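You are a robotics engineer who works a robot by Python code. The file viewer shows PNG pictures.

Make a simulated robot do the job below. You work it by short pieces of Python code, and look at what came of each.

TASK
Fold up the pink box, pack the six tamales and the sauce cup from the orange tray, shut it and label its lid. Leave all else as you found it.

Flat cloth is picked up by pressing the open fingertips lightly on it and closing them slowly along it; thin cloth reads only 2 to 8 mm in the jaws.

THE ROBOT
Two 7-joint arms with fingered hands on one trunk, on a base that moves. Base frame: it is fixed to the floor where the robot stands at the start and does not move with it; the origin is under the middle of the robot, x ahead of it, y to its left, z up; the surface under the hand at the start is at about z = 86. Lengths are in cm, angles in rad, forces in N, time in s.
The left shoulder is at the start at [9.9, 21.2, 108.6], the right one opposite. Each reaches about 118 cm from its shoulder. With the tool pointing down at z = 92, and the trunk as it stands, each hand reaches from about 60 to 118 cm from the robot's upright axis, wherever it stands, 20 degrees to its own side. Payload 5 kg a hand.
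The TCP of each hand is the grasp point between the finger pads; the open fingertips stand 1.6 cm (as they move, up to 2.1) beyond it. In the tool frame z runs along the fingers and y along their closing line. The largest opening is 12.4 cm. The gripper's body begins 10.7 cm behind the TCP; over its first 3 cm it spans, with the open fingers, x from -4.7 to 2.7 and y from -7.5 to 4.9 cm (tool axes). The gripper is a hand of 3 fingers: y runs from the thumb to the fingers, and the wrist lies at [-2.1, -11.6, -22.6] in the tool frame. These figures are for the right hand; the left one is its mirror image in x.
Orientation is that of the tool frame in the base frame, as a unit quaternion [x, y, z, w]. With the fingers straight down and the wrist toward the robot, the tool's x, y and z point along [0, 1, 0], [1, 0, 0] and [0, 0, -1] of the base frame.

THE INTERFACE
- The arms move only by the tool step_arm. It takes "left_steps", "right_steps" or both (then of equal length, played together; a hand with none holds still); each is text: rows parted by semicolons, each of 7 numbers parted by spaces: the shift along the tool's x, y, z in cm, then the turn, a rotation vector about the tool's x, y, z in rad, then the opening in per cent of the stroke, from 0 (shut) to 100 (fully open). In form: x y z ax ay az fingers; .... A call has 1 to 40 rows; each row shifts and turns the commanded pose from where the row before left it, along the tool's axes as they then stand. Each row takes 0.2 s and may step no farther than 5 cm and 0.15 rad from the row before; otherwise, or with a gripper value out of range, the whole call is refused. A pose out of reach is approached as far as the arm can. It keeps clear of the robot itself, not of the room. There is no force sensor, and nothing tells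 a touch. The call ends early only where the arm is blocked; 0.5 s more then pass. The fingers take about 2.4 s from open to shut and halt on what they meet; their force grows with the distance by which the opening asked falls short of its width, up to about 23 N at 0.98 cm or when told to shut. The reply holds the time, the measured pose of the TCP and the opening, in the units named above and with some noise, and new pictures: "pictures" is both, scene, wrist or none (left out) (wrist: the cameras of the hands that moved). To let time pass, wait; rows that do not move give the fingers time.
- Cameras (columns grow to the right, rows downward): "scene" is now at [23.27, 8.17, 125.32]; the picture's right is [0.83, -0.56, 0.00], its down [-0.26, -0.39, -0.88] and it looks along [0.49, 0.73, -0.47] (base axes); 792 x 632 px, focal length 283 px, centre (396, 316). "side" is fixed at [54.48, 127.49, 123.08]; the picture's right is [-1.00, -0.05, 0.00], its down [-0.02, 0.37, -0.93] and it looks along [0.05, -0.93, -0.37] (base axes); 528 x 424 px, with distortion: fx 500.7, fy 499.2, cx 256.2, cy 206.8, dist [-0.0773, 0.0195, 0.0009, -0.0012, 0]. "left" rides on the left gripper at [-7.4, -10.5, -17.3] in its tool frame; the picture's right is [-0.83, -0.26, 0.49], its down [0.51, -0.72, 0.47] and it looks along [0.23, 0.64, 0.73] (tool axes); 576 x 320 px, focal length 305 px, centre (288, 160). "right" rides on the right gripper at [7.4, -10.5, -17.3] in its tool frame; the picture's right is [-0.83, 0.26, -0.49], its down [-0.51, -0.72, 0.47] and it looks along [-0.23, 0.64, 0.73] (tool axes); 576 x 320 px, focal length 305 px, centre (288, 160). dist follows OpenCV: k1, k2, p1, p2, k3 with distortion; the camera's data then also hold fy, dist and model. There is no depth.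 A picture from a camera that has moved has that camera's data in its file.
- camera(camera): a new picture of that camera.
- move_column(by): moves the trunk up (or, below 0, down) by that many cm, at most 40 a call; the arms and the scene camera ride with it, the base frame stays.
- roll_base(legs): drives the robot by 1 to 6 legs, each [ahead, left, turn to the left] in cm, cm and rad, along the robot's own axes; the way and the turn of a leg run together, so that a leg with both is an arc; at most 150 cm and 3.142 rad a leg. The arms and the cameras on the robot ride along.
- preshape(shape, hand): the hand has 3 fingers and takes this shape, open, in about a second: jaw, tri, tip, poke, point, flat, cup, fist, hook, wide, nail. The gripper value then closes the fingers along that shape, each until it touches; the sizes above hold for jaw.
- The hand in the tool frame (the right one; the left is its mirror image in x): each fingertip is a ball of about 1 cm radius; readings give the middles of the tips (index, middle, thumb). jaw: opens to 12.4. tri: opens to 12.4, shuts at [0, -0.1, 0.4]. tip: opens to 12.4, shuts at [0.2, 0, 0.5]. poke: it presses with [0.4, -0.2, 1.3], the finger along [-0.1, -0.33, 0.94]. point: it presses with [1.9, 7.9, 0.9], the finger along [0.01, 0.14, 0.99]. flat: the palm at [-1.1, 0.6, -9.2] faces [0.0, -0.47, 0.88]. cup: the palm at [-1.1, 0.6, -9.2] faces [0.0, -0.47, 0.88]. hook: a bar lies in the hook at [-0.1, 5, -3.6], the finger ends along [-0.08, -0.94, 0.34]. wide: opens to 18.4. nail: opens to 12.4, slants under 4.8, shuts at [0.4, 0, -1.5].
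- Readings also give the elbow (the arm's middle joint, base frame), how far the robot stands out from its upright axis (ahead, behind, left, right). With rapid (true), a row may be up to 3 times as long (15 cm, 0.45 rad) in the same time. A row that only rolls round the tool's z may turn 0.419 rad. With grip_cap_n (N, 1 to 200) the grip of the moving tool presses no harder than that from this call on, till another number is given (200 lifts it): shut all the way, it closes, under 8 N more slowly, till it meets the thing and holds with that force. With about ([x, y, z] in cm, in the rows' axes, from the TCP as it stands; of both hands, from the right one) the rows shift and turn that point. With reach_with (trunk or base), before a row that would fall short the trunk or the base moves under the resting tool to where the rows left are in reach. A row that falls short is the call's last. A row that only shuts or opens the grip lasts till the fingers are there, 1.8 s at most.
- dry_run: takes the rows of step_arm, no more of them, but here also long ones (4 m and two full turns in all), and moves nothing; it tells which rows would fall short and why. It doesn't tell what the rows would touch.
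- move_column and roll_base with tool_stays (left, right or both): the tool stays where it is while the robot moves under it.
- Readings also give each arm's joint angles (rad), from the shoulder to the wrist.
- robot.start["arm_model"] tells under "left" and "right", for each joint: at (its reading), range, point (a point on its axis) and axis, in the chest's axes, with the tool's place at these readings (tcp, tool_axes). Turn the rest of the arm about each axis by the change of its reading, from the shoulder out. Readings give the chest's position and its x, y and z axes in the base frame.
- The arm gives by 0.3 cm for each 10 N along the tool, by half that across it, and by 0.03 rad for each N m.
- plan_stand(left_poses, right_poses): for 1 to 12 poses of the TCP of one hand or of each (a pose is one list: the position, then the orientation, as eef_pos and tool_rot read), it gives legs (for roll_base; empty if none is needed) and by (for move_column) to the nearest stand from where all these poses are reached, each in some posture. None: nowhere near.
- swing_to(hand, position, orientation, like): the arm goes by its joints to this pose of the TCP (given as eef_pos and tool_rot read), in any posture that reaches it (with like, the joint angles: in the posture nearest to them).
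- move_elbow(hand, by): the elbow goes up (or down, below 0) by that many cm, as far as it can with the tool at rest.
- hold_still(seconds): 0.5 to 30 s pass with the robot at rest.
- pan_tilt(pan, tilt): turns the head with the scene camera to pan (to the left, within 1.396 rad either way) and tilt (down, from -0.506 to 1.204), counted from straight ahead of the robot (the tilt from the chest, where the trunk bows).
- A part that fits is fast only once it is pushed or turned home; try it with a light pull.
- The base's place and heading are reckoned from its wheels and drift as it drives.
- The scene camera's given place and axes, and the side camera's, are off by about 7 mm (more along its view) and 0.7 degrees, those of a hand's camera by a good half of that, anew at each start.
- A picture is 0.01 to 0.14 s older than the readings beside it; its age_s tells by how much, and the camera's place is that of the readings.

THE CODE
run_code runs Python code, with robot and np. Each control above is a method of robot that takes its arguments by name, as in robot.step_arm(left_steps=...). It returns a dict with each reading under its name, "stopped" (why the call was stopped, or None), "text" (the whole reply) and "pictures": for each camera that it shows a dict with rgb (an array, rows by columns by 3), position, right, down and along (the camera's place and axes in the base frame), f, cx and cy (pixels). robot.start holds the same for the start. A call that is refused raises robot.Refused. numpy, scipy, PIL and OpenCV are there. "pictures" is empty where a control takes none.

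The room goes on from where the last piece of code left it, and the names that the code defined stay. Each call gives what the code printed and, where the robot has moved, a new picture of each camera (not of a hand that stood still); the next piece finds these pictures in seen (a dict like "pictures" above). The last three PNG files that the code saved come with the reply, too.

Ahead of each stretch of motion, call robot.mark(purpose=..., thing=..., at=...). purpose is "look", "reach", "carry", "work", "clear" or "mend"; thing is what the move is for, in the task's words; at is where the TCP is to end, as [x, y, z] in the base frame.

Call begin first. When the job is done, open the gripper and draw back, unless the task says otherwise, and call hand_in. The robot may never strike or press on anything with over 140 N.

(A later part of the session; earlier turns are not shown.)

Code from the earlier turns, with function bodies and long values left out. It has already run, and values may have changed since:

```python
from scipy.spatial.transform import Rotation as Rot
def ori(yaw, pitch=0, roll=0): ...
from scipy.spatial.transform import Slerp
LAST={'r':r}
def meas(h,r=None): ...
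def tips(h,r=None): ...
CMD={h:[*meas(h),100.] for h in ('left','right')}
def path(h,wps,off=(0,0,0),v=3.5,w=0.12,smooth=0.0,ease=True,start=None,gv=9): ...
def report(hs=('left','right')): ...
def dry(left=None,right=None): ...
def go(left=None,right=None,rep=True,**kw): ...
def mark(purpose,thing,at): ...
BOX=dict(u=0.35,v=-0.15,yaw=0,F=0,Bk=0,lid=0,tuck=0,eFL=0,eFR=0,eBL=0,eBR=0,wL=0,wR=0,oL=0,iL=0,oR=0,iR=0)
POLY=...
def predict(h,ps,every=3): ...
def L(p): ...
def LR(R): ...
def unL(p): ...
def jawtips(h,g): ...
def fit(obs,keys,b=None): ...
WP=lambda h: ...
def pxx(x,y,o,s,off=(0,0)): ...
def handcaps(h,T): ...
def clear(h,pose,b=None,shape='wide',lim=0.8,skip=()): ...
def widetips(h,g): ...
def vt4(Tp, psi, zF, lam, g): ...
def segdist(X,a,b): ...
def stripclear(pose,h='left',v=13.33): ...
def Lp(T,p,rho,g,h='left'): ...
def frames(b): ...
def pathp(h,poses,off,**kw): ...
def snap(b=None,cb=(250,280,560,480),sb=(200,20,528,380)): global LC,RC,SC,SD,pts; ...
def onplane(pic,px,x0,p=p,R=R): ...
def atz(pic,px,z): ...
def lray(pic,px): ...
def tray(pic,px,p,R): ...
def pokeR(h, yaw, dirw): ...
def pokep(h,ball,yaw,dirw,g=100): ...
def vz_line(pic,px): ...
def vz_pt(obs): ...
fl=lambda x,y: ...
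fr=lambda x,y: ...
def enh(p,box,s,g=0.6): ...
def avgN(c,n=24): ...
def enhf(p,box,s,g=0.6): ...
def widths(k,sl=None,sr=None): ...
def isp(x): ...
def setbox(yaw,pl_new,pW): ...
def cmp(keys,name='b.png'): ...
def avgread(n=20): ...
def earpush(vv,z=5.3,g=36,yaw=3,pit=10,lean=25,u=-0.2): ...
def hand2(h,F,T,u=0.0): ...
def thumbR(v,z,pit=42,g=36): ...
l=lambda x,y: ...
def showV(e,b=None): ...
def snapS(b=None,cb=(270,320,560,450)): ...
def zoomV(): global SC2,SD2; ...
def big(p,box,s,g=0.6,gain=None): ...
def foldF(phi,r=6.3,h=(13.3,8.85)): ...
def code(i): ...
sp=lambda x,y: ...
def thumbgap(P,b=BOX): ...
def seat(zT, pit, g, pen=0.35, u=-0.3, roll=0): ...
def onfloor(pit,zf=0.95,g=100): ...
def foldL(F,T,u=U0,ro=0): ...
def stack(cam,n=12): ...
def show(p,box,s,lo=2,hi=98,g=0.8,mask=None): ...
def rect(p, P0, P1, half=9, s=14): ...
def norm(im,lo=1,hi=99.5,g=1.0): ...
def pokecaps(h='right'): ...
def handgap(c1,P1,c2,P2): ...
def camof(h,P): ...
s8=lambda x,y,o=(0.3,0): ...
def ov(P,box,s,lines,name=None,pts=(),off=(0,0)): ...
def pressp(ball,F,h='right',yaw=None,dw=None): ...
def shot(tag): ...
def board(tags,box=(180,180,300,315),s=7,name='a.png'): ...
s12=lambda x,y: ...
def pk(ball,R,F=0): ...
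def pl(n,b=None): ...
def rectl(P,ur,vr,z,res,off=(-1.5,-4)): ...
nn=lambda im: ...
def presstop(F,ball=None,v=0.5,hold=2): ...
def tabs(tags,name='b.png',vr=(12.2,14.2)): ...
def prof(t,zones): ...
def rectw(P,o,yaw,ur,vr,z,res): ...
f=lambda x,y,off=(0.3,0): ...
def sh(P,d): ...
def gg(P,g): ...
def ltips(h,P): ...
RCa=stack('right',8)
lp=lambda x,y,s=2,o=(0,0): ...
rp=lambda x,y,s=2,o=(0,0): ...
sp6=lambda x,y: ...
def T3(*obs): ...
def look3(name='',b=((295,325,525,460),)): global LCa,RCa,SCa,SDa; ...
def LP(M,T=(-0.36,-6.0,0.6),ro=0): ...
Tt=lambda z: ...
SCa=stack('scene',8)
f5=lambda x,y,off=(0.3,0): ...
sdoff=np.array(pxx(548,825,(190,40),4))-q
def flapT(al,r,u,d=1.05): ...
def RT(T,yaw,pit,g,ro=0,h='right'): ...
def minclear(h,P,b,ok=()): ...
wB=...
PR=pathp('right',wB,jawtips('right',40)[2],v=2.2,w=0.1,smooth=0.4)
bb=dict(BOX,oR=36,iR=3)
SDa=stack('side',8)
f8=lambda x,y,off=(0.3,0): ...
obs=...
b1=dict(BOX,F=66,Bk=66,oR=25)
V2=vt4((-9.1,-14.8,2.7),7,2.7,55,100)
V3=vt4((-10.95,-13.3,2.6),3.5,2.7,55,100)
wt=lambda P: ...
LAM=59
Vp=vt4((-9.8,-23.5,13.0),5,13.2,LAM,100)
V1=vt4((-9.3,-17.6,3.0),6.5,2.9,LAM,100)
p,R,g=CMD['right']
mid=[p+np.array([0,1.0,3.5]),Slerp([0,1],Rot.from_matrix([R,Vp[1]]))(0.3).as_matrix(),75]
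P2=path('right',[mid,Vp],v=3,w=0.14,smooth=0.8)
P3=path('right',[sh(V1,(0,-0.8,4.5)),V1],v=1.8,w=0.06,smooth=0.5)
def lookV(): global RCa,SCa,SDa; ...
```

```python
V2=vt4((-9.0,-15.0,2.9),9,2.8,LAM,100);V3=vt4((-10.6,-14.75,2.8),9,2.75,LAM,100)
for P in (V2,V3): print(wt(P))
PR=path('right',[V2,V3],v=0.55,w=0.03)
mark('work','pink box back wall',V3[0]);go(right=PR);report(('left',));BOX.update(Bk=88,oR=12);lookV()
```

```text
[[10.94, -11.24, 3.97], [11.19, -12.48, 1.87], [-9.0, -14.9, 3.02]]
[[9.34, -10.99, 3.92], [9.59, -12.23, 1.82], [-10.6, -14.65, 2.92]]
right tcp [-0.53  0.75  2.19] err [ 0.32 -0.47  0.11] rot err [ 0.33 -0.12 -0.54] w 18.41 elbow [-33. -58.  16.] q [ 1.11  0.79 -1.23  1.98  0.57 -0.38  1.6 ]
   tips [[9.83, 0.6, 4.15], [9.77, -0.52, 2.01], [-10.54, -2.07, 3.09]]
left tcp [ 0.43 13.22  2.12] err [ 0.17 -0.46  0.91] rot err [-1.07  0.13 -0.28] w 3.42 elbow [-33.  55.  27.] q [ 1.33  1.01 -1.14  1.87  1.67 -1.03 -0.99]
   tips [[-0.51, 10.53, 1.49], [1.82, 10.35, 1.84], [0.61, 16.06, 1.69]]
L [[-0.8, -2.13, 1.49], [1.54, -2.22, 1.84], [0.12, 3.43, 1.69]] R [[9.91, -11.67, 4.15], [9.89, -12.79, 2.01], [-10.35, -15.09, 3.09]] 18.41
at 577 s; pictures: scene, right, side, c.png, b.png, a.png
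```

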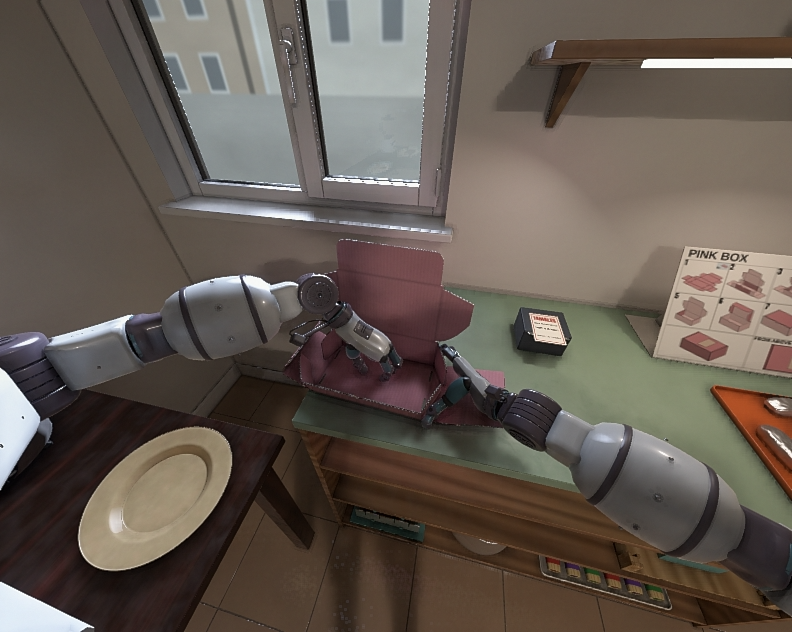

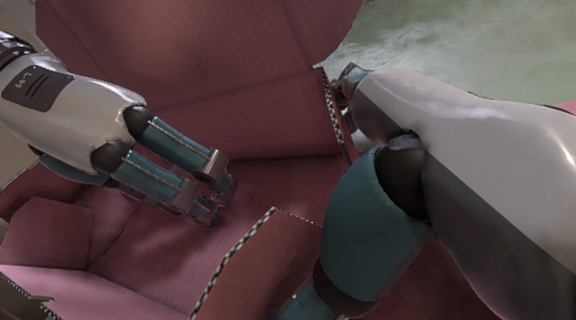

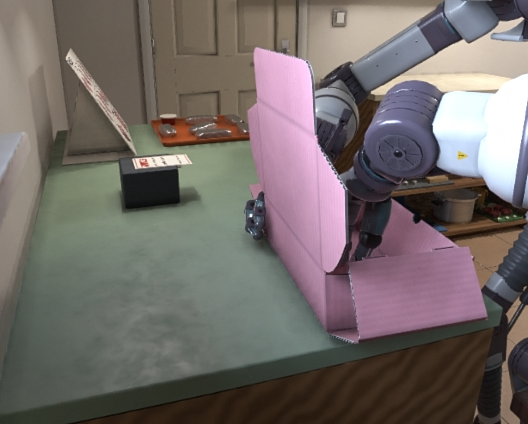

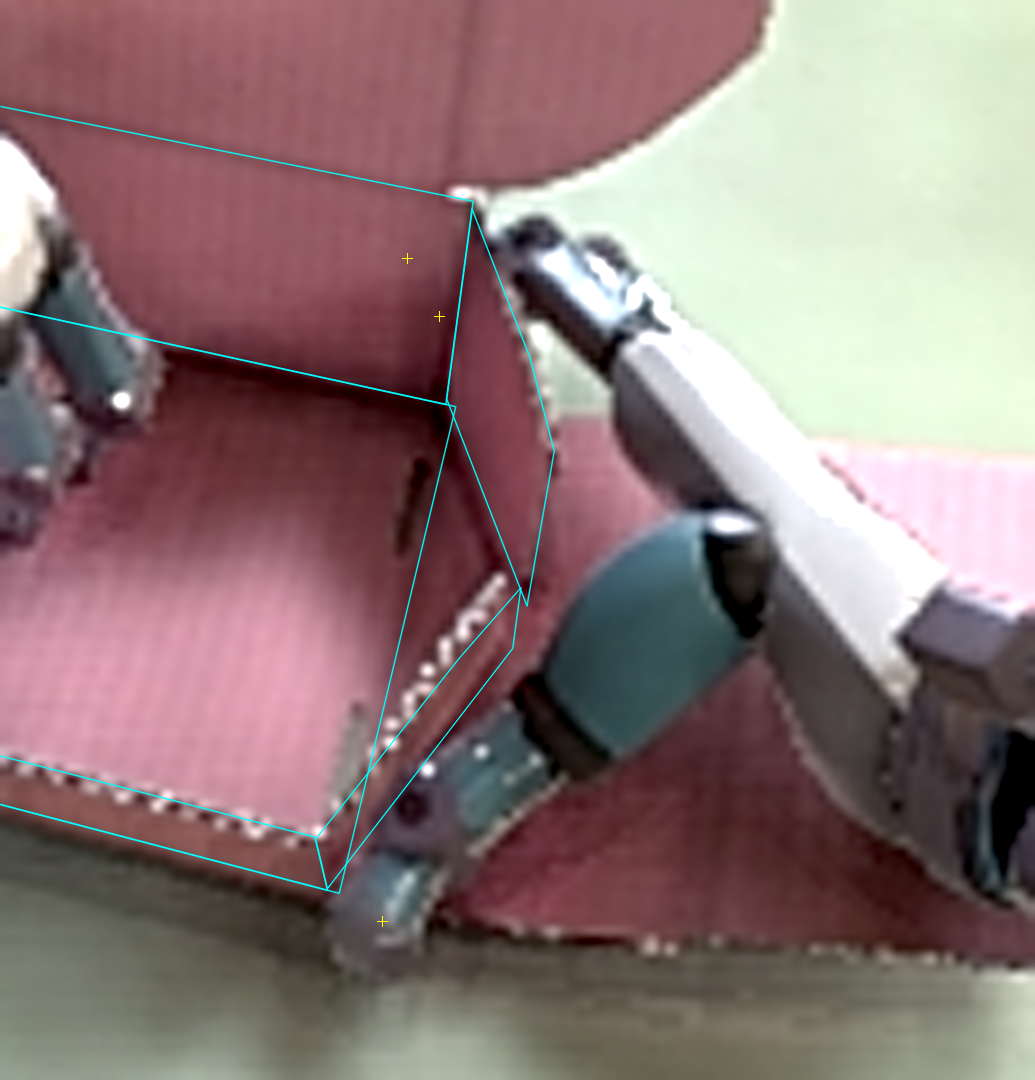

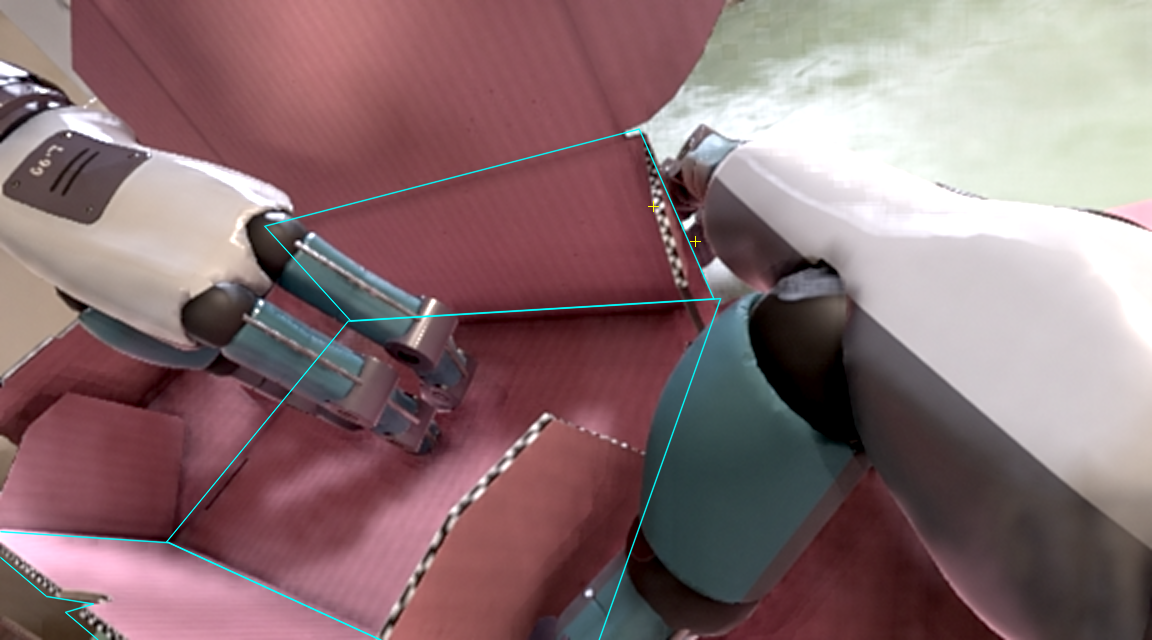

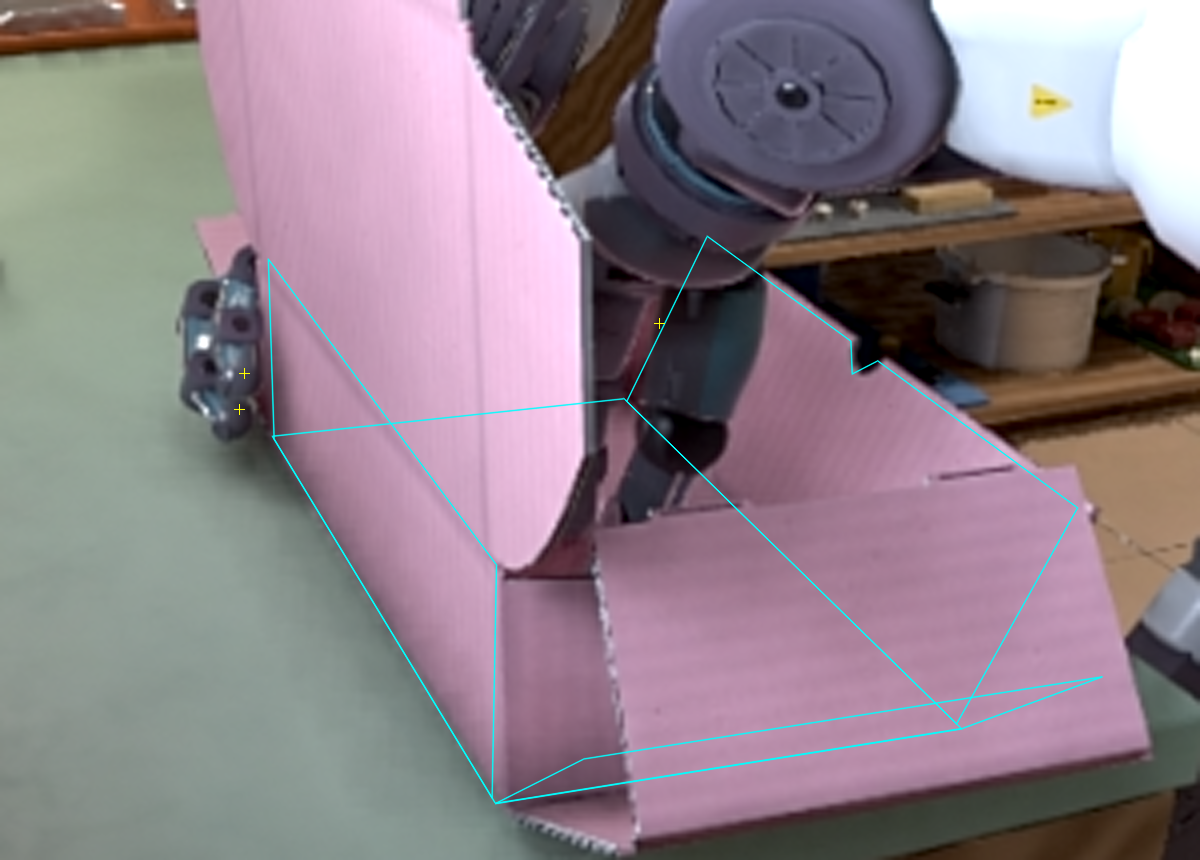

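```python
V4=vt4((-8.75,-14.9,3.3),9.5,3.25,LAM,100);V5=vt4((-8.75,-14.35,3.3),11.5,3.25,LAM,100)
for P in (V4,V5): print(wt(P))
def seatL(al,zT,M,u=-5,ro=8,pen=0.15,b=None):
    b=dict(b or BOX,oL=al,iL=min(110,180-al-8));v=24.
    for _ in range(40):
        P=LP(M(v) if callable(M) else M,(u,v,zT),ro);c=clear('left',P,b,shape='jaw',lim=6)
        d=min([x for k,x in c.items() if k.startswith('th') and k[-2:] in('oL','sL','iL')]+[5.])-0.15+pen
        if abs(d)<0.02: break
        v-=0.8*d
    return P,b
def rel(yaw,pit,D,zT,u=-5):
    a,p_=np.radians(yaw),np.radians(pit);return lambda v:np.array([u+D*np.cos(p_)*np.cos(a),v+D*np.cos(p_)*np.sin(a),zT+D*np.sin(p_)])
W0=LP(rel(-92,45,12,3.6)(23.5),(-5,23.5,3.6),8)
WS=[seatL(45,3.9,rel(-95,45,12.3,3.9)),seatL(60,4.5,rel(-125,36,13.2,4.5)),seatL(66,4.8,(-13.7,8.6,6.3)),seatL(72,4.9,(-11.3,7.2,6.3)),seatL(80,5.0,(-9.55,6,6.3)),seatL(90,5.1,(-9.55,5,6.3))]
for (P,b),F_ in zip(WS,(66,64,64,76,90,90)): print(round(P[2]),ltips('left',P),clear('left',P,dict(b,F=F_,Bk=max(73,F_)),shape='jaw',lim=0.7))
p,R,g=CMD['left']
psL=path('left',[[p+[0,0,3],R,g],[p+[-1,1,13],R,45],sh(W0,(0,-4,10)),sh(W0,(0,1.5,3)),W0],v=3,w=0.1,smooth=0.7,gv=8)
bb=dict(BOX,oL=34,Bk=73)
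print(len(psL),[minclear('left',P,bb) for P in psL[3:]])
allL=psL+path('left',[w_[0] for w_ in WS],v=1.5,w=0.1,start=psL[-1]);dry(left=allL);predict('left',allL,4)
```

```text
[[11.15, -10.97, 4.42], [11.42, -12.21, 2.32], [-8.75, -14.8, 3.42]]
[[11.01, -9.72, 4.42], [11.32, -10.95, 2.32], [-8.75, -14.25, 3.42]]
82 [[-8.1, 11.0, 12.3], [-5.8, 10.7, 12.6], [-5.0, 19.3, 3.9]] {'th1-oL': 0.02, 'th1-sL': 0.03, 'th2-oL': 0.12, 'th2-sL': 0.18}
89 [[-13.0, 10.7, 12.0], [-11.1, 9.2, 12.3], [-5.0, 18.0, 4.5]] {'th1-oL': 0.01, 'th1-sL': 0.04, 'th2-oL': 0.28, 'th2-sL': 0.4}
89 [[-15.3, 10.4, 6.1], [-13.7, 8.6, 6.3], [-5.0, 18.3, 4.8]] {'th0-eFL': 0.5, 'th0-sL': 0.63, 'th0-iL': 0.65, 'th1-eFL': 0.62, 'th1-oL': 0.02, 'th1-sL': 0.01, 'th1-iL': 0.49, 'th2-oL': 0.41, 'th2-sL': 0.49}
79 [[-13.1, 8.7, 6.0], [-11.3, 7.2, 6.3], [-5.0, 17.2, 4.9]] {'f1-F': 0.37, 'th1-eFL': 0.47, 'th1-oL': 0.01, 'th1-sL': 0.04, 'th1-iL': 0.68, 'th2-eFL': 0.56, 'th2-oL': 0.34, 'th2-sL': 0.53}
71 [[-11.5, 7.3, 6.0], [-9.5, 6.0, 6.3], [-5.0, 15.9, 5.0]] {'f1-F': 0.21, 'th1-eFL': 0.03, 'th1-oL': 0.02, 'th1-sL': 0.09, 'th2-eFL': -0.21, 'th2-oL': 0.13, 'th2-sL': 0.65}
71 [[-11.5, 6.3, 6.0], [-9.5, 5.0, 6.3], [-5.0, 14.9, 5.1]] {'f1-F': 0.21, 'th1-eFL': -0.89, 'th1-oL': 0.27, 'th1-sL': 0.52, 'th2-eFL': -1.0, 'th2-oL': 0.01}
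19 [(4, None), (4, None), (4, None), (4, None), (4, None), (2.95, 'th2-iL'), (2.38, 'th2-iL'), (2.52, 'th2-iL'), (3.22, 'th2-iL'), (3.88, 'th2-eFL'), (3.85, 'th2-eFL'), (3.66, 'th2-iL'), (2.84, 'th2-iL'), (2.39, 'th2-sL'), (1.52, 'f0-iL'), (0.61, 'f0-iL')]
left 39 every row is in reach
left fingertips at the last pose, as now bent (base frame): [[33.5, 65.3, 91.8], [35.8, 64.6, 92.1], [35.9, 70.4, 91.4]]
0 [ 0.2 13.7  2.2] [ 1.33  1.01 -1.14  1.88  1.65 -1.03 -0.98] e 0.00 m 0.64 bulb,elb,wr [-10.  35.  25.] [-34.  54.  27.] [-0. 25. 25.]
4 [-0.6 14.7 12.6] [ 1.44  1.07 -1.08  1.96  1.74 -1.15 -0.9 ] e 0.00 m 0.56 bulb,elb,wr [-11.  36.  34.] [-34.  56.  31.] [-1. 26. 35.]
8 [-2.5 20.5 15.8] [ 1.28  1.21 -0.92  1.86  2.23 -1.13 -1.33] e 0.00 m 0.64 bulb,elb,wr [-13.  46.  33.] [-41.  59.  32.] [-1. 39. 34.]
12 [-4.5 27.1 17.6] [ 1.09  1.26 -0.81  1.65  2.69 -1.33 -1.73] e 0.00 m 0.17 bulb,elb,wr [-15.  55.  28.] [-44.  60.  31.] [-1. 50. 27.]
16 [-4.8 33.1 10.7] [ 1.01  1.22 -0.82  1.45  2.75 -1.5  -1.91] e 0.00 m 0.11 bulb,elb,wr [-15.  59.  22.] [-44.  59.  29.] [-1. 57. 19.]
20 [-5.  31.   8.2] [ 1.    1.18 -0.84  1.45  2.72 -1.48 -1.93] e 0.00 m 0.14 bulb,elb,wr [-14.  57.  19.] [-43.  59.  27.] [-1. 55. 16.]
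24 [-6.1 27.9  8.6] [ 1.1   1.11 -0.88  1.46  2.6  -1.62 -1.88] e 0.00 m 0.26 bulb,elb,wr [-10.  53.  20.] [-40.  57.  26.] [ 3. 50. 18.]
28 [-7.7 27.2  8.6] [ 1.23  1.01 -0.95  1.44  2.43 -1.88 -1.88] e 0.00 m 0.12 bulb,elb,wr [-6. 48. 22.] [-35.  54.  25.] [ 8. 44. 21.]
32 [-8.7 27.1  6.6] [ 1.26  1.08 -0.97  1.67  2.13 -1.75 -1.88] e 0.00 m 0.25 bulb,elb,wr [-9. 45. 26.] [-37.  56.  28.] [ 4. 38. 26.]
36 [-7.4 24.7  6. ] [ 1.23  1.12 -0.96  1.79  2.03 -1.52 -1.69] e 0.00 m 0.49 bulb,elb,wr [-11.  44.  27.] [-38.  57.  28.] [ 1. 36. 27.]
38 [-7.2 23.3  6.1] [ 1.23  1.12 -0.96  1.81  2.02 -1.48 -1.65] e 0.00 m 0.52 bulb,elb,wr [-11.  43.  27.] [-38.  57.  28.] [ 0. 35. 27.]
at 577 s; pictures: scene, side
```

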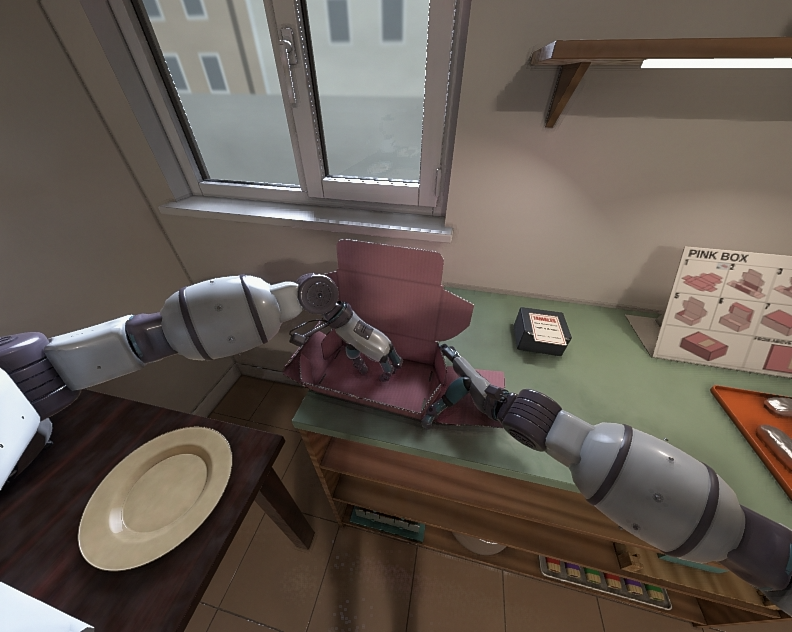

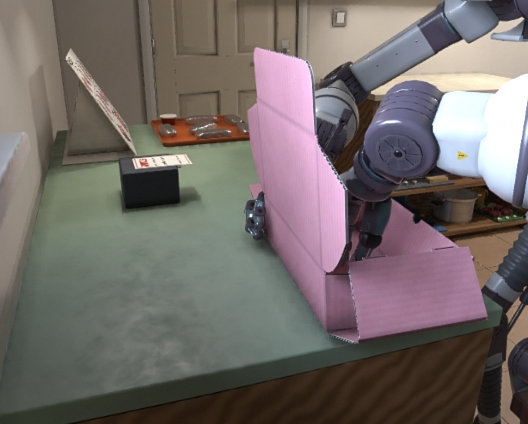

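```python
import inspect
lookV()
print(BOX)
for n in ['V3','V4','V5','W0']:
    P=globals()[n];print(n,unL(P[0]).round(2),P[2])
print(len(psL),len(WS))
for P,b in WS: print([unL(t).round(2).tolist() for t in [P[0]+P[1]@x for x in jawtips('left',P[2])]],round(P[2],1),{k:b[k] for k in ('oL','iL','F','Bk')})
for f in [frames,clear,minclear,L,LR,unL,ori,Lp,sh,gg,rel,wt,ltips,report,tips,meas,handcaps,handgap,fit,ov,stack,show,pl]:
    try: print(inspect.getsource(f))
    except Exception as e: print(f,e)
```

```text
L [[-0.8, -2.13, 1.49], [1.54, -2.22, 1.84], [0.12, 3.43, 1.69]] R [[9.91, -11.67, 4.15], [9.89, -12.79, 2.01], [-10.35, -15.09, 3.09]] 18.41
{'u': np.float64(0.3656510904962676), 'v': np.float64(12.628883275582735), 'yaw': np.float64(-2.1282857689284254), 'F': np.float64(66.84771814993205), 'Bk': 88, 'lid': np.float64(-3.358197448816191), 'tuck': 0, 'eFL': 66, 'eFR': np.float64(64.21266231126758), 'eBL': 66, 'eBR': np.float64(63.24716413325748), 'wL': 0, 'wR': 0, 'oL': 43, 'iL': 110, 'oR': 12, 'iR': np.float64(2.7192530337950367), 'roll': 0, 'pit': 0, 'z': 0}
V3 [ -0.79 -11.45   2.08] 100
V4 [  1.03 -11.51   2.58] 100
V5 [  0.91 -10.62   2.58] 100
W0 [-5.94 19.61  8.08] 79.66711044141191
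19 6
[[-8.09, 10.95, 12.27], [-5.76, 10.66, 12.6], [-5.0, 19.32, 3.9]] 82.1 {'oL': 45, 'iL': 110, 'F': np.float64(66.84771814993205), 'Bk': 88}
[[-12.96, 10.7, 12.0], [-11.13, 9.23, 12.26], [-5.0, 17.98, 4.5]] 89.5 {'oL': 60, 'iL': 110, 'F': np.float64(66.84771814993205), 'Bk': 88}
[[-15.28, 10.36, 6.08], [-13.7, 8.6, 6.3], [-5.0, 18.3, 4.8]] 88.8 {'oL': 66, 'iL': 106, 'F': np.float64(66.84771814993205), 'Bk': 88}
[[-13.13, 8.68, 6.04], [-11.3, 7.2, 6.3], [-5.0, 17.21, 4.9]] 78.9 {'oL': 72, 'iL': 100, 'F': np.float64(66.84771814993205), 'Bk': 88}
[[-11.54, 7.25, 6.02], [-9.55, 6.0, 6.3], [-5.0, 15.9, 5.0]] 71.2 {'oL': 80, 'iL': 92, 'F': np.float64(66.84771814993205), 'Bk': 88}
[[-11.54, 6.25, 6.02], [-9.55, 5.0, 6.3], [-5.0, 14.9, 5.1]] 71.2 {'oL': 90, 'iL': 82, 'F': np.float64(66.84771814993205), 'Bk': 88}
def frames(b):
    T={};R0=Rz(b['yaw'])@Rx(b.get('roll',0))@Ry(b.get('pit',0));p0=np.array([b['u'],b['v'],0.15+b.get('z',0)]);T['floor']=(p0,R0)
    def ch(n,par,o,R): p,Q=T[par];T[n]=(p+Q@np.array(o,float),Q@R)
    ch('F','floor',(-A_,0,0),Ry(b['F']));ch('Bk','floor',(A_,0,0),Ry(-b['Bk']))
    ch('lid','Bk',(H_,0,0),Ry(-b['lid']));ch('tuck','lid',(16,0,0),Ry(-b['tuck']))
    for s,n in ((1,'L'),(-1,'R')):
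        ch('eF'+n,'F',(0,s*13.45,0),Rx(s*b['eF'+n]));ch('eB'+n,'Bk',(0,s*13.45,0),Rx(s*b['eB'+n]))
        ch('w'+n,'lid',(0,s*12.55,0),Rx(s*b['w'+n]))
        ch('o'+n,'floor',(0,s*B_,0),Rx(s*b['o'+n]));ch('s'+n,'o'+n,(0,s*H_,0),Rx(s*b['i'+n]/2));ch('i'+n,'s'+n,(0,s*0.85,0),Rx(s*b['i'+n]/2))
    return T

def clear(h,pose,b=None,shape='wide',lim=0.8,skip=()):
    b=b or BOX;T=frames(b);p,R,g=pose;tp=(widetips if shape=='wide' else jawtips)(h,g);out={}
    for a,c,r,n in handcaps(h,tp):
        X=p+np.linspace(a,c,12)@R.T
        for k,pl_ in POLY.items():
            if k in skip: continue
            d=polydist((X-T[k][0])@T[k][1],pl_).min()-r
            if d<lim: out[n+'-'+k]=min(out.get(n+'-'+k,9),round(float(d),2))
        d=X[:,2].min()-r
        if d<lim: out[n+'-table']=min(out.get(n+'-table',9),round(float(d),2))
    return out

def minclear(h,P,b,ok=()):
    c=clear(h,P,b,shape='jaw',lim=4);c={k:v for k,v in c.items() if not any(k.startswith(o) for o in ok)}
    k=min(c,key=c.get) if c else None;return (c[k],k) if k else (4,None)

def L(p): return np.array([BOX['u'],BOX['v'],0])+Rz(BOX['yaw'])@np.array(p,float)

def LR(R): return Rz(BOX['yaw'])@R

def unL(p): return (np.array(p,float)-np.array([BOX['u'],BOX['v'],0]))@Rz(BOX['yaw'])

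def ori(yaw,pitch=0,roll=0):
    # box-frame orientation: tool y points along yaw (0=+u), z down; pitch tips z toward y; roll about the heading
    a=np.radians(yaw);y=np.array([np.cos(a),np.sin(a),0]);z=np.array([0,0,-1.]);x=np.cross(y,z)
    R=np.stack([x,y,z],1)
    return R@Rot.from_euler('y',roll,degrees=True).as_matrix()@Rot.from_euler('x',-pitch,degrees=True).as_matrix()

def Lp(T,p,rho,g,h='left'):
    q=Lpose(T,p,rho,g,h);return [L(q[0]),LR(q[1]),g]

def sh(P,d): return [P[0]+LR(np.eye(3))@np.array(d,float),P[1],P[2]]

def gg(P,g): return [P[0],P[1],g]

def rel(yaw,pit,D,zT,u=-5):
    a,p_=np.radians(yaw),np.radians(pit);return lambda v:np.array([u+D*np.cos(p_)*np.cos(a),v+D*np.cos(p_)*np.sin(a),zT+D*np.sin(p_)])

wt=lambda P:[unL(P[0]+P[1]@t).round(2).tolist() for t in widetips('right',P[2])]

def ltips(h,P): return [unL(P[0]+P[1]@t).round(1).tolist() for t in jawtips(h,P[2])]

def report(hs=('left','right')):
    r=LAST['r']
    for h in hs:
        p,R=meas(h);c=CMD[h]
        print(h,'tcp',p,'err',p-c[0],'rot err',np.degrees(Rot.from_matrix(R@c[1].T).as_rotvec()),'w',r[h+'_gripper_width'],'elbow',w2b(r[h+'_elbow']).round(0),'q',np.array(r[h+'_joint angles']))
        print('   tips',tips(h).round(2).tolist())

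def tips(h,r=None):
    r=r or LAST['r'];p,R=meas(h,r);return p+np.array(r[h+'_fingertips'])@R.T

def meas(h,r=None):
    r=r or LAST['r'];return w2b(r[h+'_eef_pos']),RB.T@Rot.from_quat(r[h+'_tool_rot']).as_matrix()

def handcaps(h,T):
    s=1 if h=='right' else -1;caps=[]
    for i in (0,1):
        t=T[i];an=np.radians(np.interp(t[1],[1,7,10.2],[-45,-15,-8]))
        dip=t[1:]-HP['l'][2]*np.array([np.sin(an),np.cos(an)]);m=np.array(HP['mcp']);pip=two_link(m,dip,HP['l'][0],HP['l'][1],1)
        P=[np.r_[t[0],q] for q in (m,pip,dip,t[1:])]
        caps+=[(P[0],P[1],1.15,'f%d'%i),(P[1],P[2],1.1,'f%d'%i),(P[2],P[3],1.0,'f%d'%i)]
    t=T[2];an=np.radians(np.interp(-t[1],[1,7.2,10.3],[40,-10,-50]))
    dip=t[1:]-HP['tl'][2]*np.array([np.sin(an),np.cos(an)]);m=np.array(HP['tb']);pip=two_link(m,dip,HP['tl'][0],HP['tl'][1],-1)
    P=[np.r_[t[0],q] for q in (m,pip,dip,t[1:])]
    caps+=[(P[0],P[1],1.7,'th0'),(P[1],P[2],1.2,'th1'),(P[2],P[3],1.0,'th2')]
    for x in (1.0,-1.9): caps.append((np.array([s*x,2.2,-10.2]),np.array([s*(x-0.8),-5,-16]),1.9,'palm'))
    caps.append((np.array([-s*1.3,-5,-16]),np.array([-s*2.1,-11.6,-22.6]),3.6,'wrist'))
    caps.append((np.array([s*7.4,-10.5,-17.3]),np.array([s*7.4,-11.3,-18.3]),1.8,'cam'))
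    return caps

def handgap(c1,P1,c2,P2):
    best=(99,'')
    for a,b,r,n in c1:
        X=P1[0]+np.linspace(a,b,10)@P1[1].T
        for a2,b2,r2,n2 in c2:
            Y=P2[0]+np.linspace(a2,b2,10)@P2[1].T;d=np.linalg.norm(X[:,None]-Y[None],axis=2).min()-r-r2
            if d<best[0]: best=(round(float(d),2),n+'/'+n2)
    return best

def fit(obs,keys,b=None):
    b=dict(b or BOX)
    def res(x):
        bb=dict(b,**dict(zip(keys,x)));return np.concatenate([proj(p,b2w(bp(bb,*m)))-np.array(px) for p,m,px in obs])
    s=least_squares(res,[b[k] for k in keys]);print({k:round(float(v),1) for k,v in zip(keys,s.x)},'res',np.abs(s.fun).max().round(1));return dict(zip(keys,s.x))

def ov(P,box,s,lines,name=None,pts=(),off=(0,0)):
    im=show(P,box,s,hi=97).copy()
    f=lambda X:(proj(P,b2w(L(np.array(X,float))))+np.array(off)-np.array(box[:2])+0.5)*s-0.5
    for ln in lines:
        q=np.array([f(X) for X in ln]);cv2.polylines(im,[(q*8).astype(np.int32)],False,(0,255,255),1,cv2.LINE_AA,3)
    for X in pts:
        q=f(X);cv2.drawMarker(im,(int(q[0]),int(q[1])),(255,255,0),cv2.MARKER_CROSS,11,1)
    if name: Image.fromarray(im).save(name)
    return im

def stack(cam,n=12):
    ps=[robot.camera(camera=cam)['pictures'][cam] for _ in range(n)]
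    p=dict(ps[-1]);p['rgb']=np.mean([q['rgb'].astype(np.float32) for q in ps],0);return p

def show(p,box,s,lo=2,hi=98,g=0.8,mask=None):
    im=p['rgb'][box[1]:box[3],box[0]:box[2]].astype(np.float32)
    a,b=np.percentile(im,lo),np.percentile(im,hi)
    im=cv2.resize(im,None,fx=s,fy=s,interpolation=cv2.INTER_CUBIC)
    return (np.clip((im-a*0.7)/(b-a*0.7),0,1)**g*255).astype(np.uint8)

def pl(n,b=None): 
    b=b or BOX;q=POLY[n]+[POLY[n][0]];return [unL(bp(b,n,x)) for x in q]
at 577 s; pictures: c.png, b.png, a.png
```

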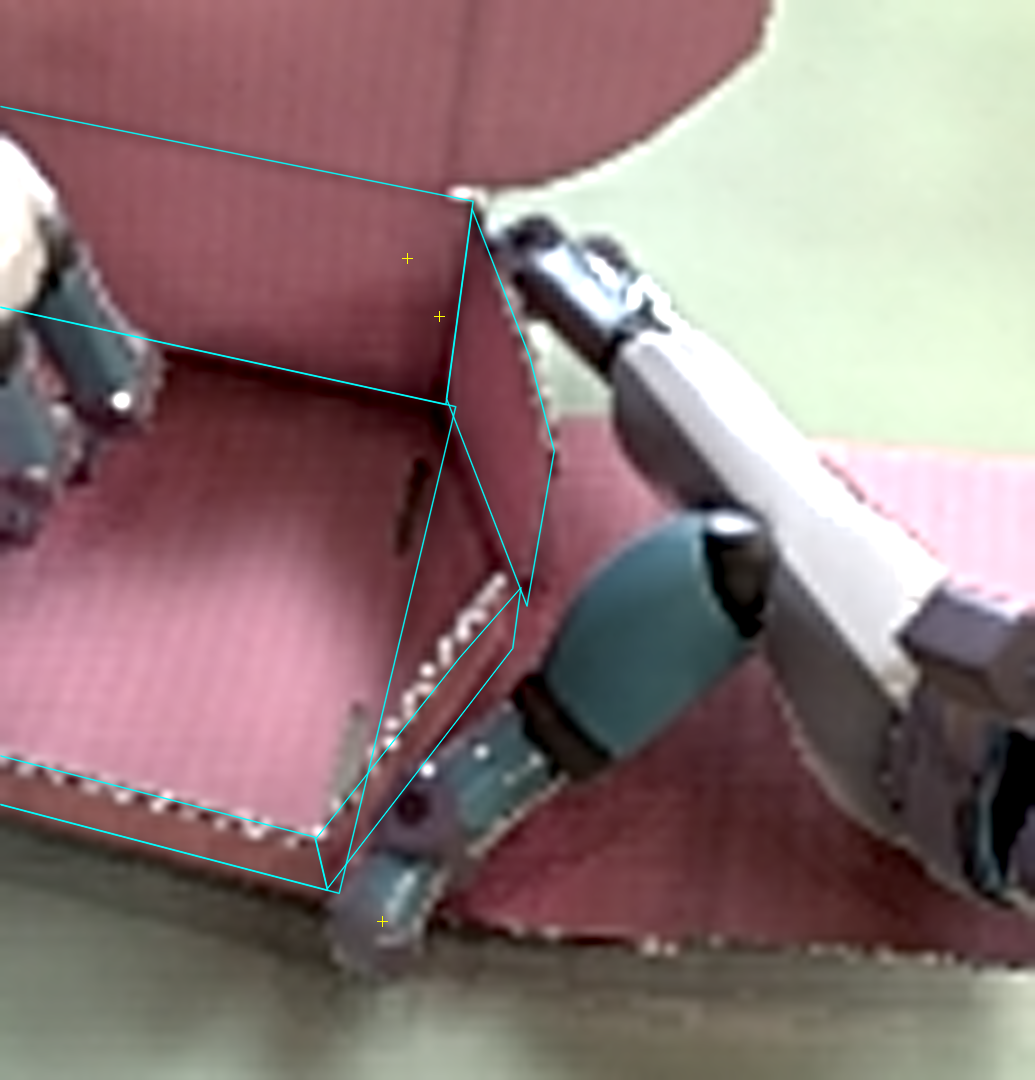

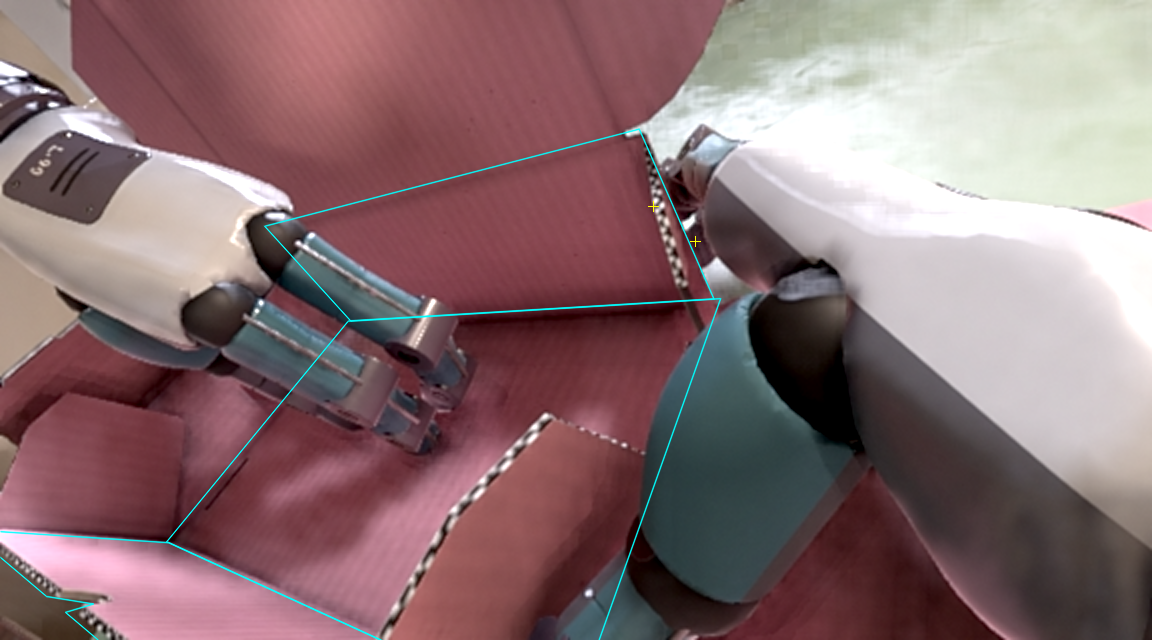

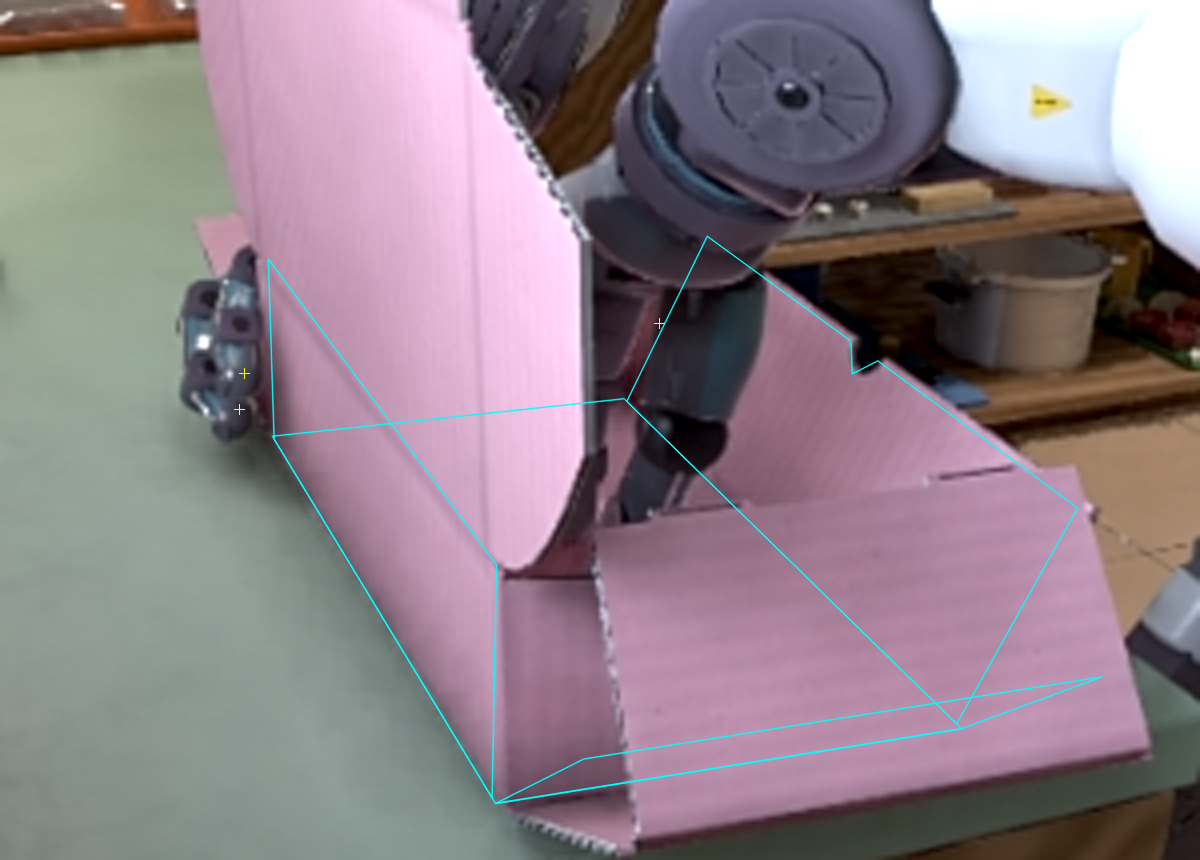

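```python
print(wt(V4),wt(V5))
mark('work','pink box back wall',V5[0])
ps=pathp('right',[V4,V5],(0,0,0),v=0.7)
go(right=ps)
lookV()
```

```text
[[11.15, -10.97, 4.42], [11.42, -12.21, 2.32], [-8.75, -14.8, 3.42]] [[11.01, -9.72, 4.42], [11.32, -10.95, 2.32], [-8.75, -14.25, 3.42]]
right tcp [0.94 1.63 2.66] err [ 0.06 -0.35  0.08] rot err [ 0.45 -0.16 -0.29] w 18.41 elbow [-29. -58.  19.] q [ 1.23  0.78 -1.33  1.92  0.7  -0.32  1.53]
   tips [[11.23, 1.94, 4.5], [11.3, 0.86, 2.49], [-9.09, -1.73, 3.41]]
L [[-0.72, -2.11, 1.53], [1.53, -2.17, 1.78], [0.09, 3.53, 1.8]] R [[11.25, -10.28, 4.5], [11.36, -11.36, 2.49], [-8.92, -14.7, 3.41]] 18.41
at 578 s; pictures: scene, right, left, side, c.png, b.png, a.png
```

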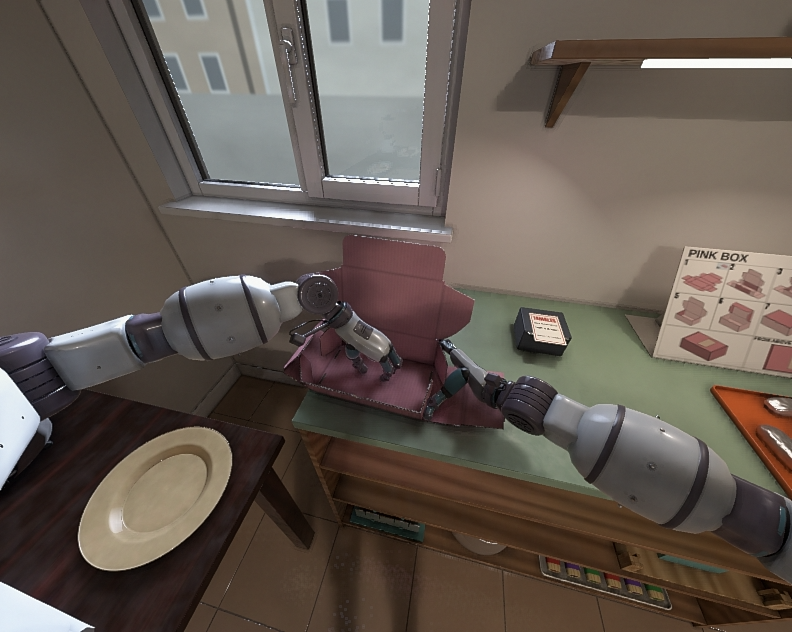

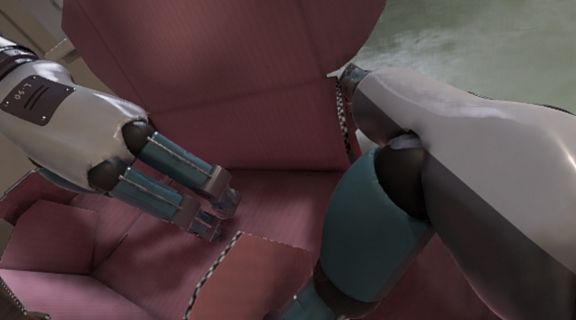

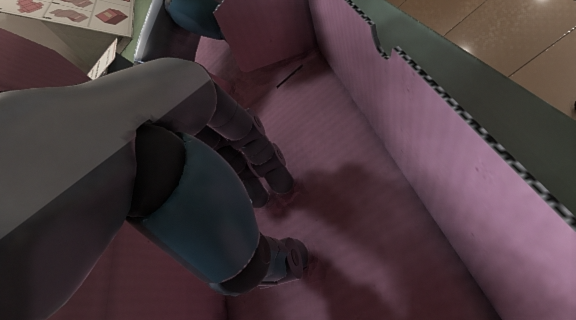

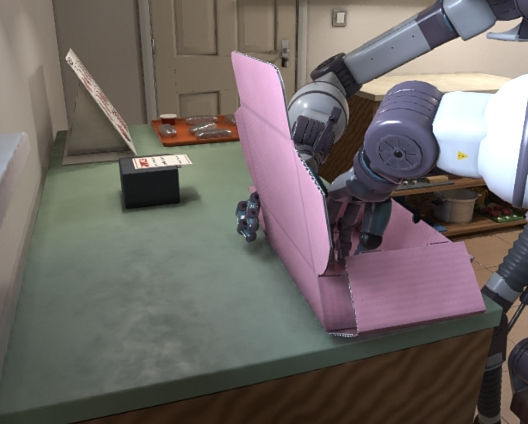

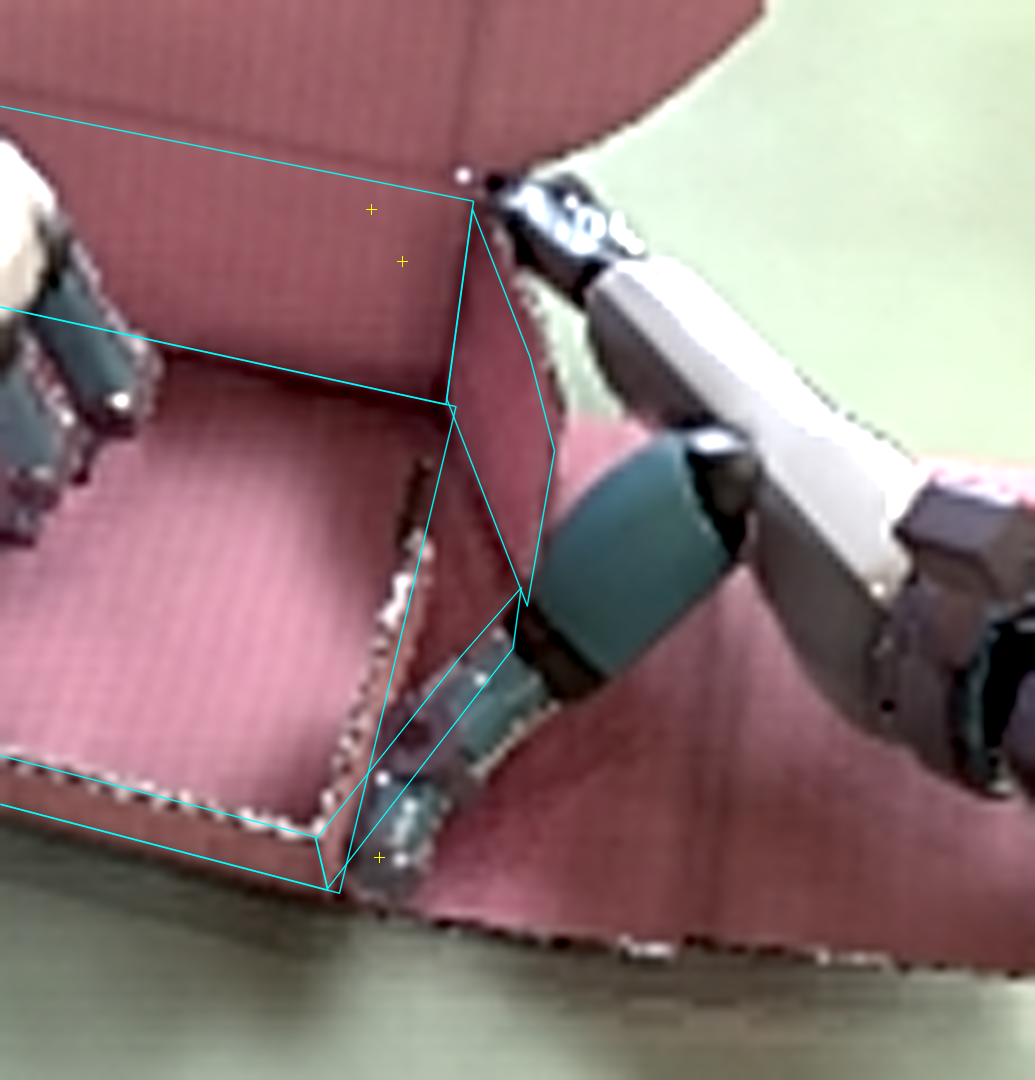

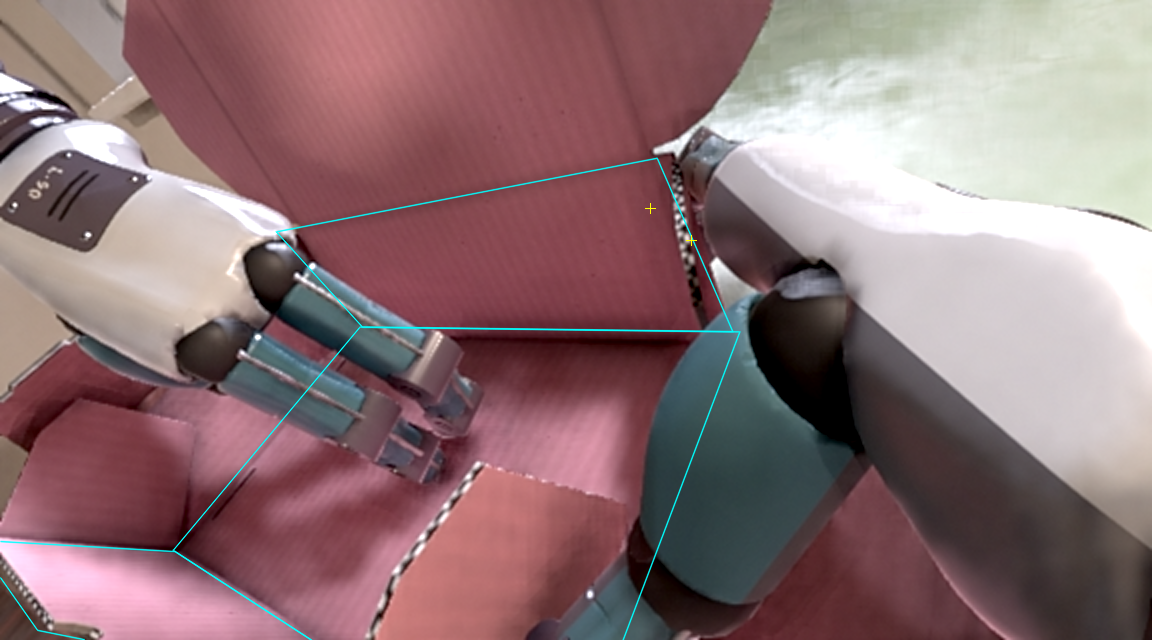

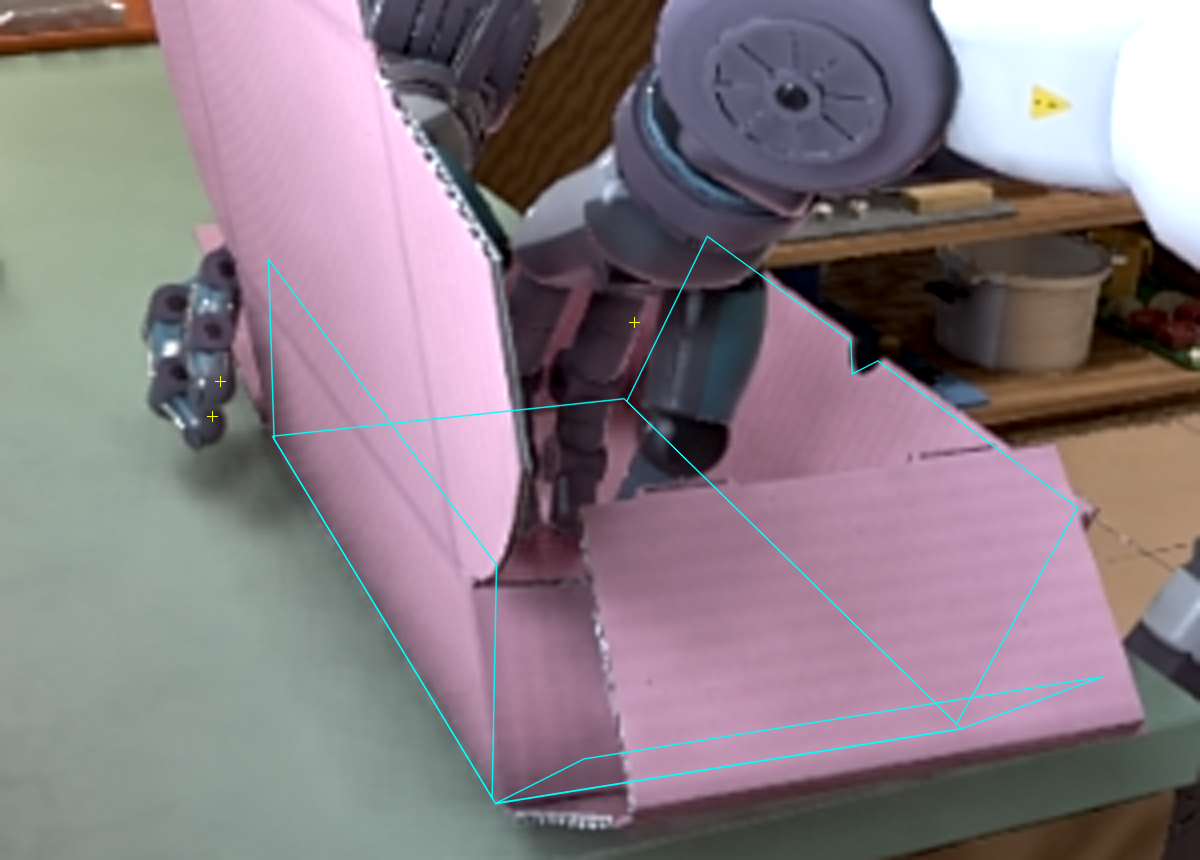

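```python
print({k:POLY[k] for k in ('Bk','oL','sL','iL','eBL','eFL','F','lid','tuck','wL')})
o=(200,130)
obs=[(SDa,('Bk',(8.3,13.6)),pxx(474,583,o,4,sdoff)),(SDa,('iL',(POLY['iL'][2][0],POLY['iL'][2][1])),pxx(584,511,o,4,sdoff))]
```

```text
{'Bk': [(0, -13.45), (8.3, -13.45), (8.3, 13.45), (0, 13.45)], 'oL': [(-8.2, 0), (8.2, 0), (8.2, 8.3), (-8.2, 8.3)], 'sL': [(-7.9, 0), (7.9, 0), (7.9, 0.85), (-7.9, 0.85)], 'iL': [(-7.9, 0), (7.9, 0), (7.6, 8.15), (-7.6, 8.15)], 'eBL': [(0.25, 0), (0.25, 7.7), (6.6, 7.7), (7.6, 5.3), (8, 0)], 'eFL': [(-0.25, 0), (-0.25, 7.7), (-6.6, 7.7), (-7.6, 5.3), (-8, 0)], 'F': [(0, -13.45), (-8.3, -13.45), (-8.3, -1), (-7.300000000000001, 0), (-8.3, 1), (-8.3, 13.45), (0, 13.45)], 'lid': [(0, -12.55), (16, -12.55), (16, 12.55), (0, 12.55)], 'tuck': [(0, -12.2), (6.7, -12.2), (7.7, -11), (7.7, 11), (6.7, 12.2), (0, 12.2)], 'wL': [(0.2, 0), (0.7, 2), (2.8, 4.6), (7, 7.5), (12.5, 7.5), (15.3, 0)]}
at 578 s; pictures: none, as the robot has not moved
```

```python
obs=[(SDa,('Bk',(8.3,13.45)),pxx(474,583,o,4,sdoff)),(SDa,('iL',(7.7,8.15)),pxx(584,511,o,4,sdoff)),(SDa,('iL',(-7.7,8.15)),pxx(1056,447,o,4,sdoff)),
(SDa,('iL',(7.9,0)),pxx(631,810,o,4,sdoff)),(SDa,('iL',(-7.9,0)),pxx(1142,720,o,4,sdoff))]
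r_=fit(obs,['Bk','oL','iL']);BOX.update(r_)
LCa=stack('left',6)
ov(SDa,(200,130,500,345),4,[pl(n) for n in ('F','floor','Bk','oL','iL','eBL','eFL','lid','wL')],name='a.png',off=sdoff)
ov(SCa,(270,300,400,420),8,[pl(n) for n in ('F','floor','Bk','oL','iL','eBL','eFL')],name='c.png',off=(0.3,0));
```

```text
{'Bk': 82.5, 'oL': 29.1, 'iL': 92.0} res 6.0
at 578 s; pictures: a.png, c.png
```

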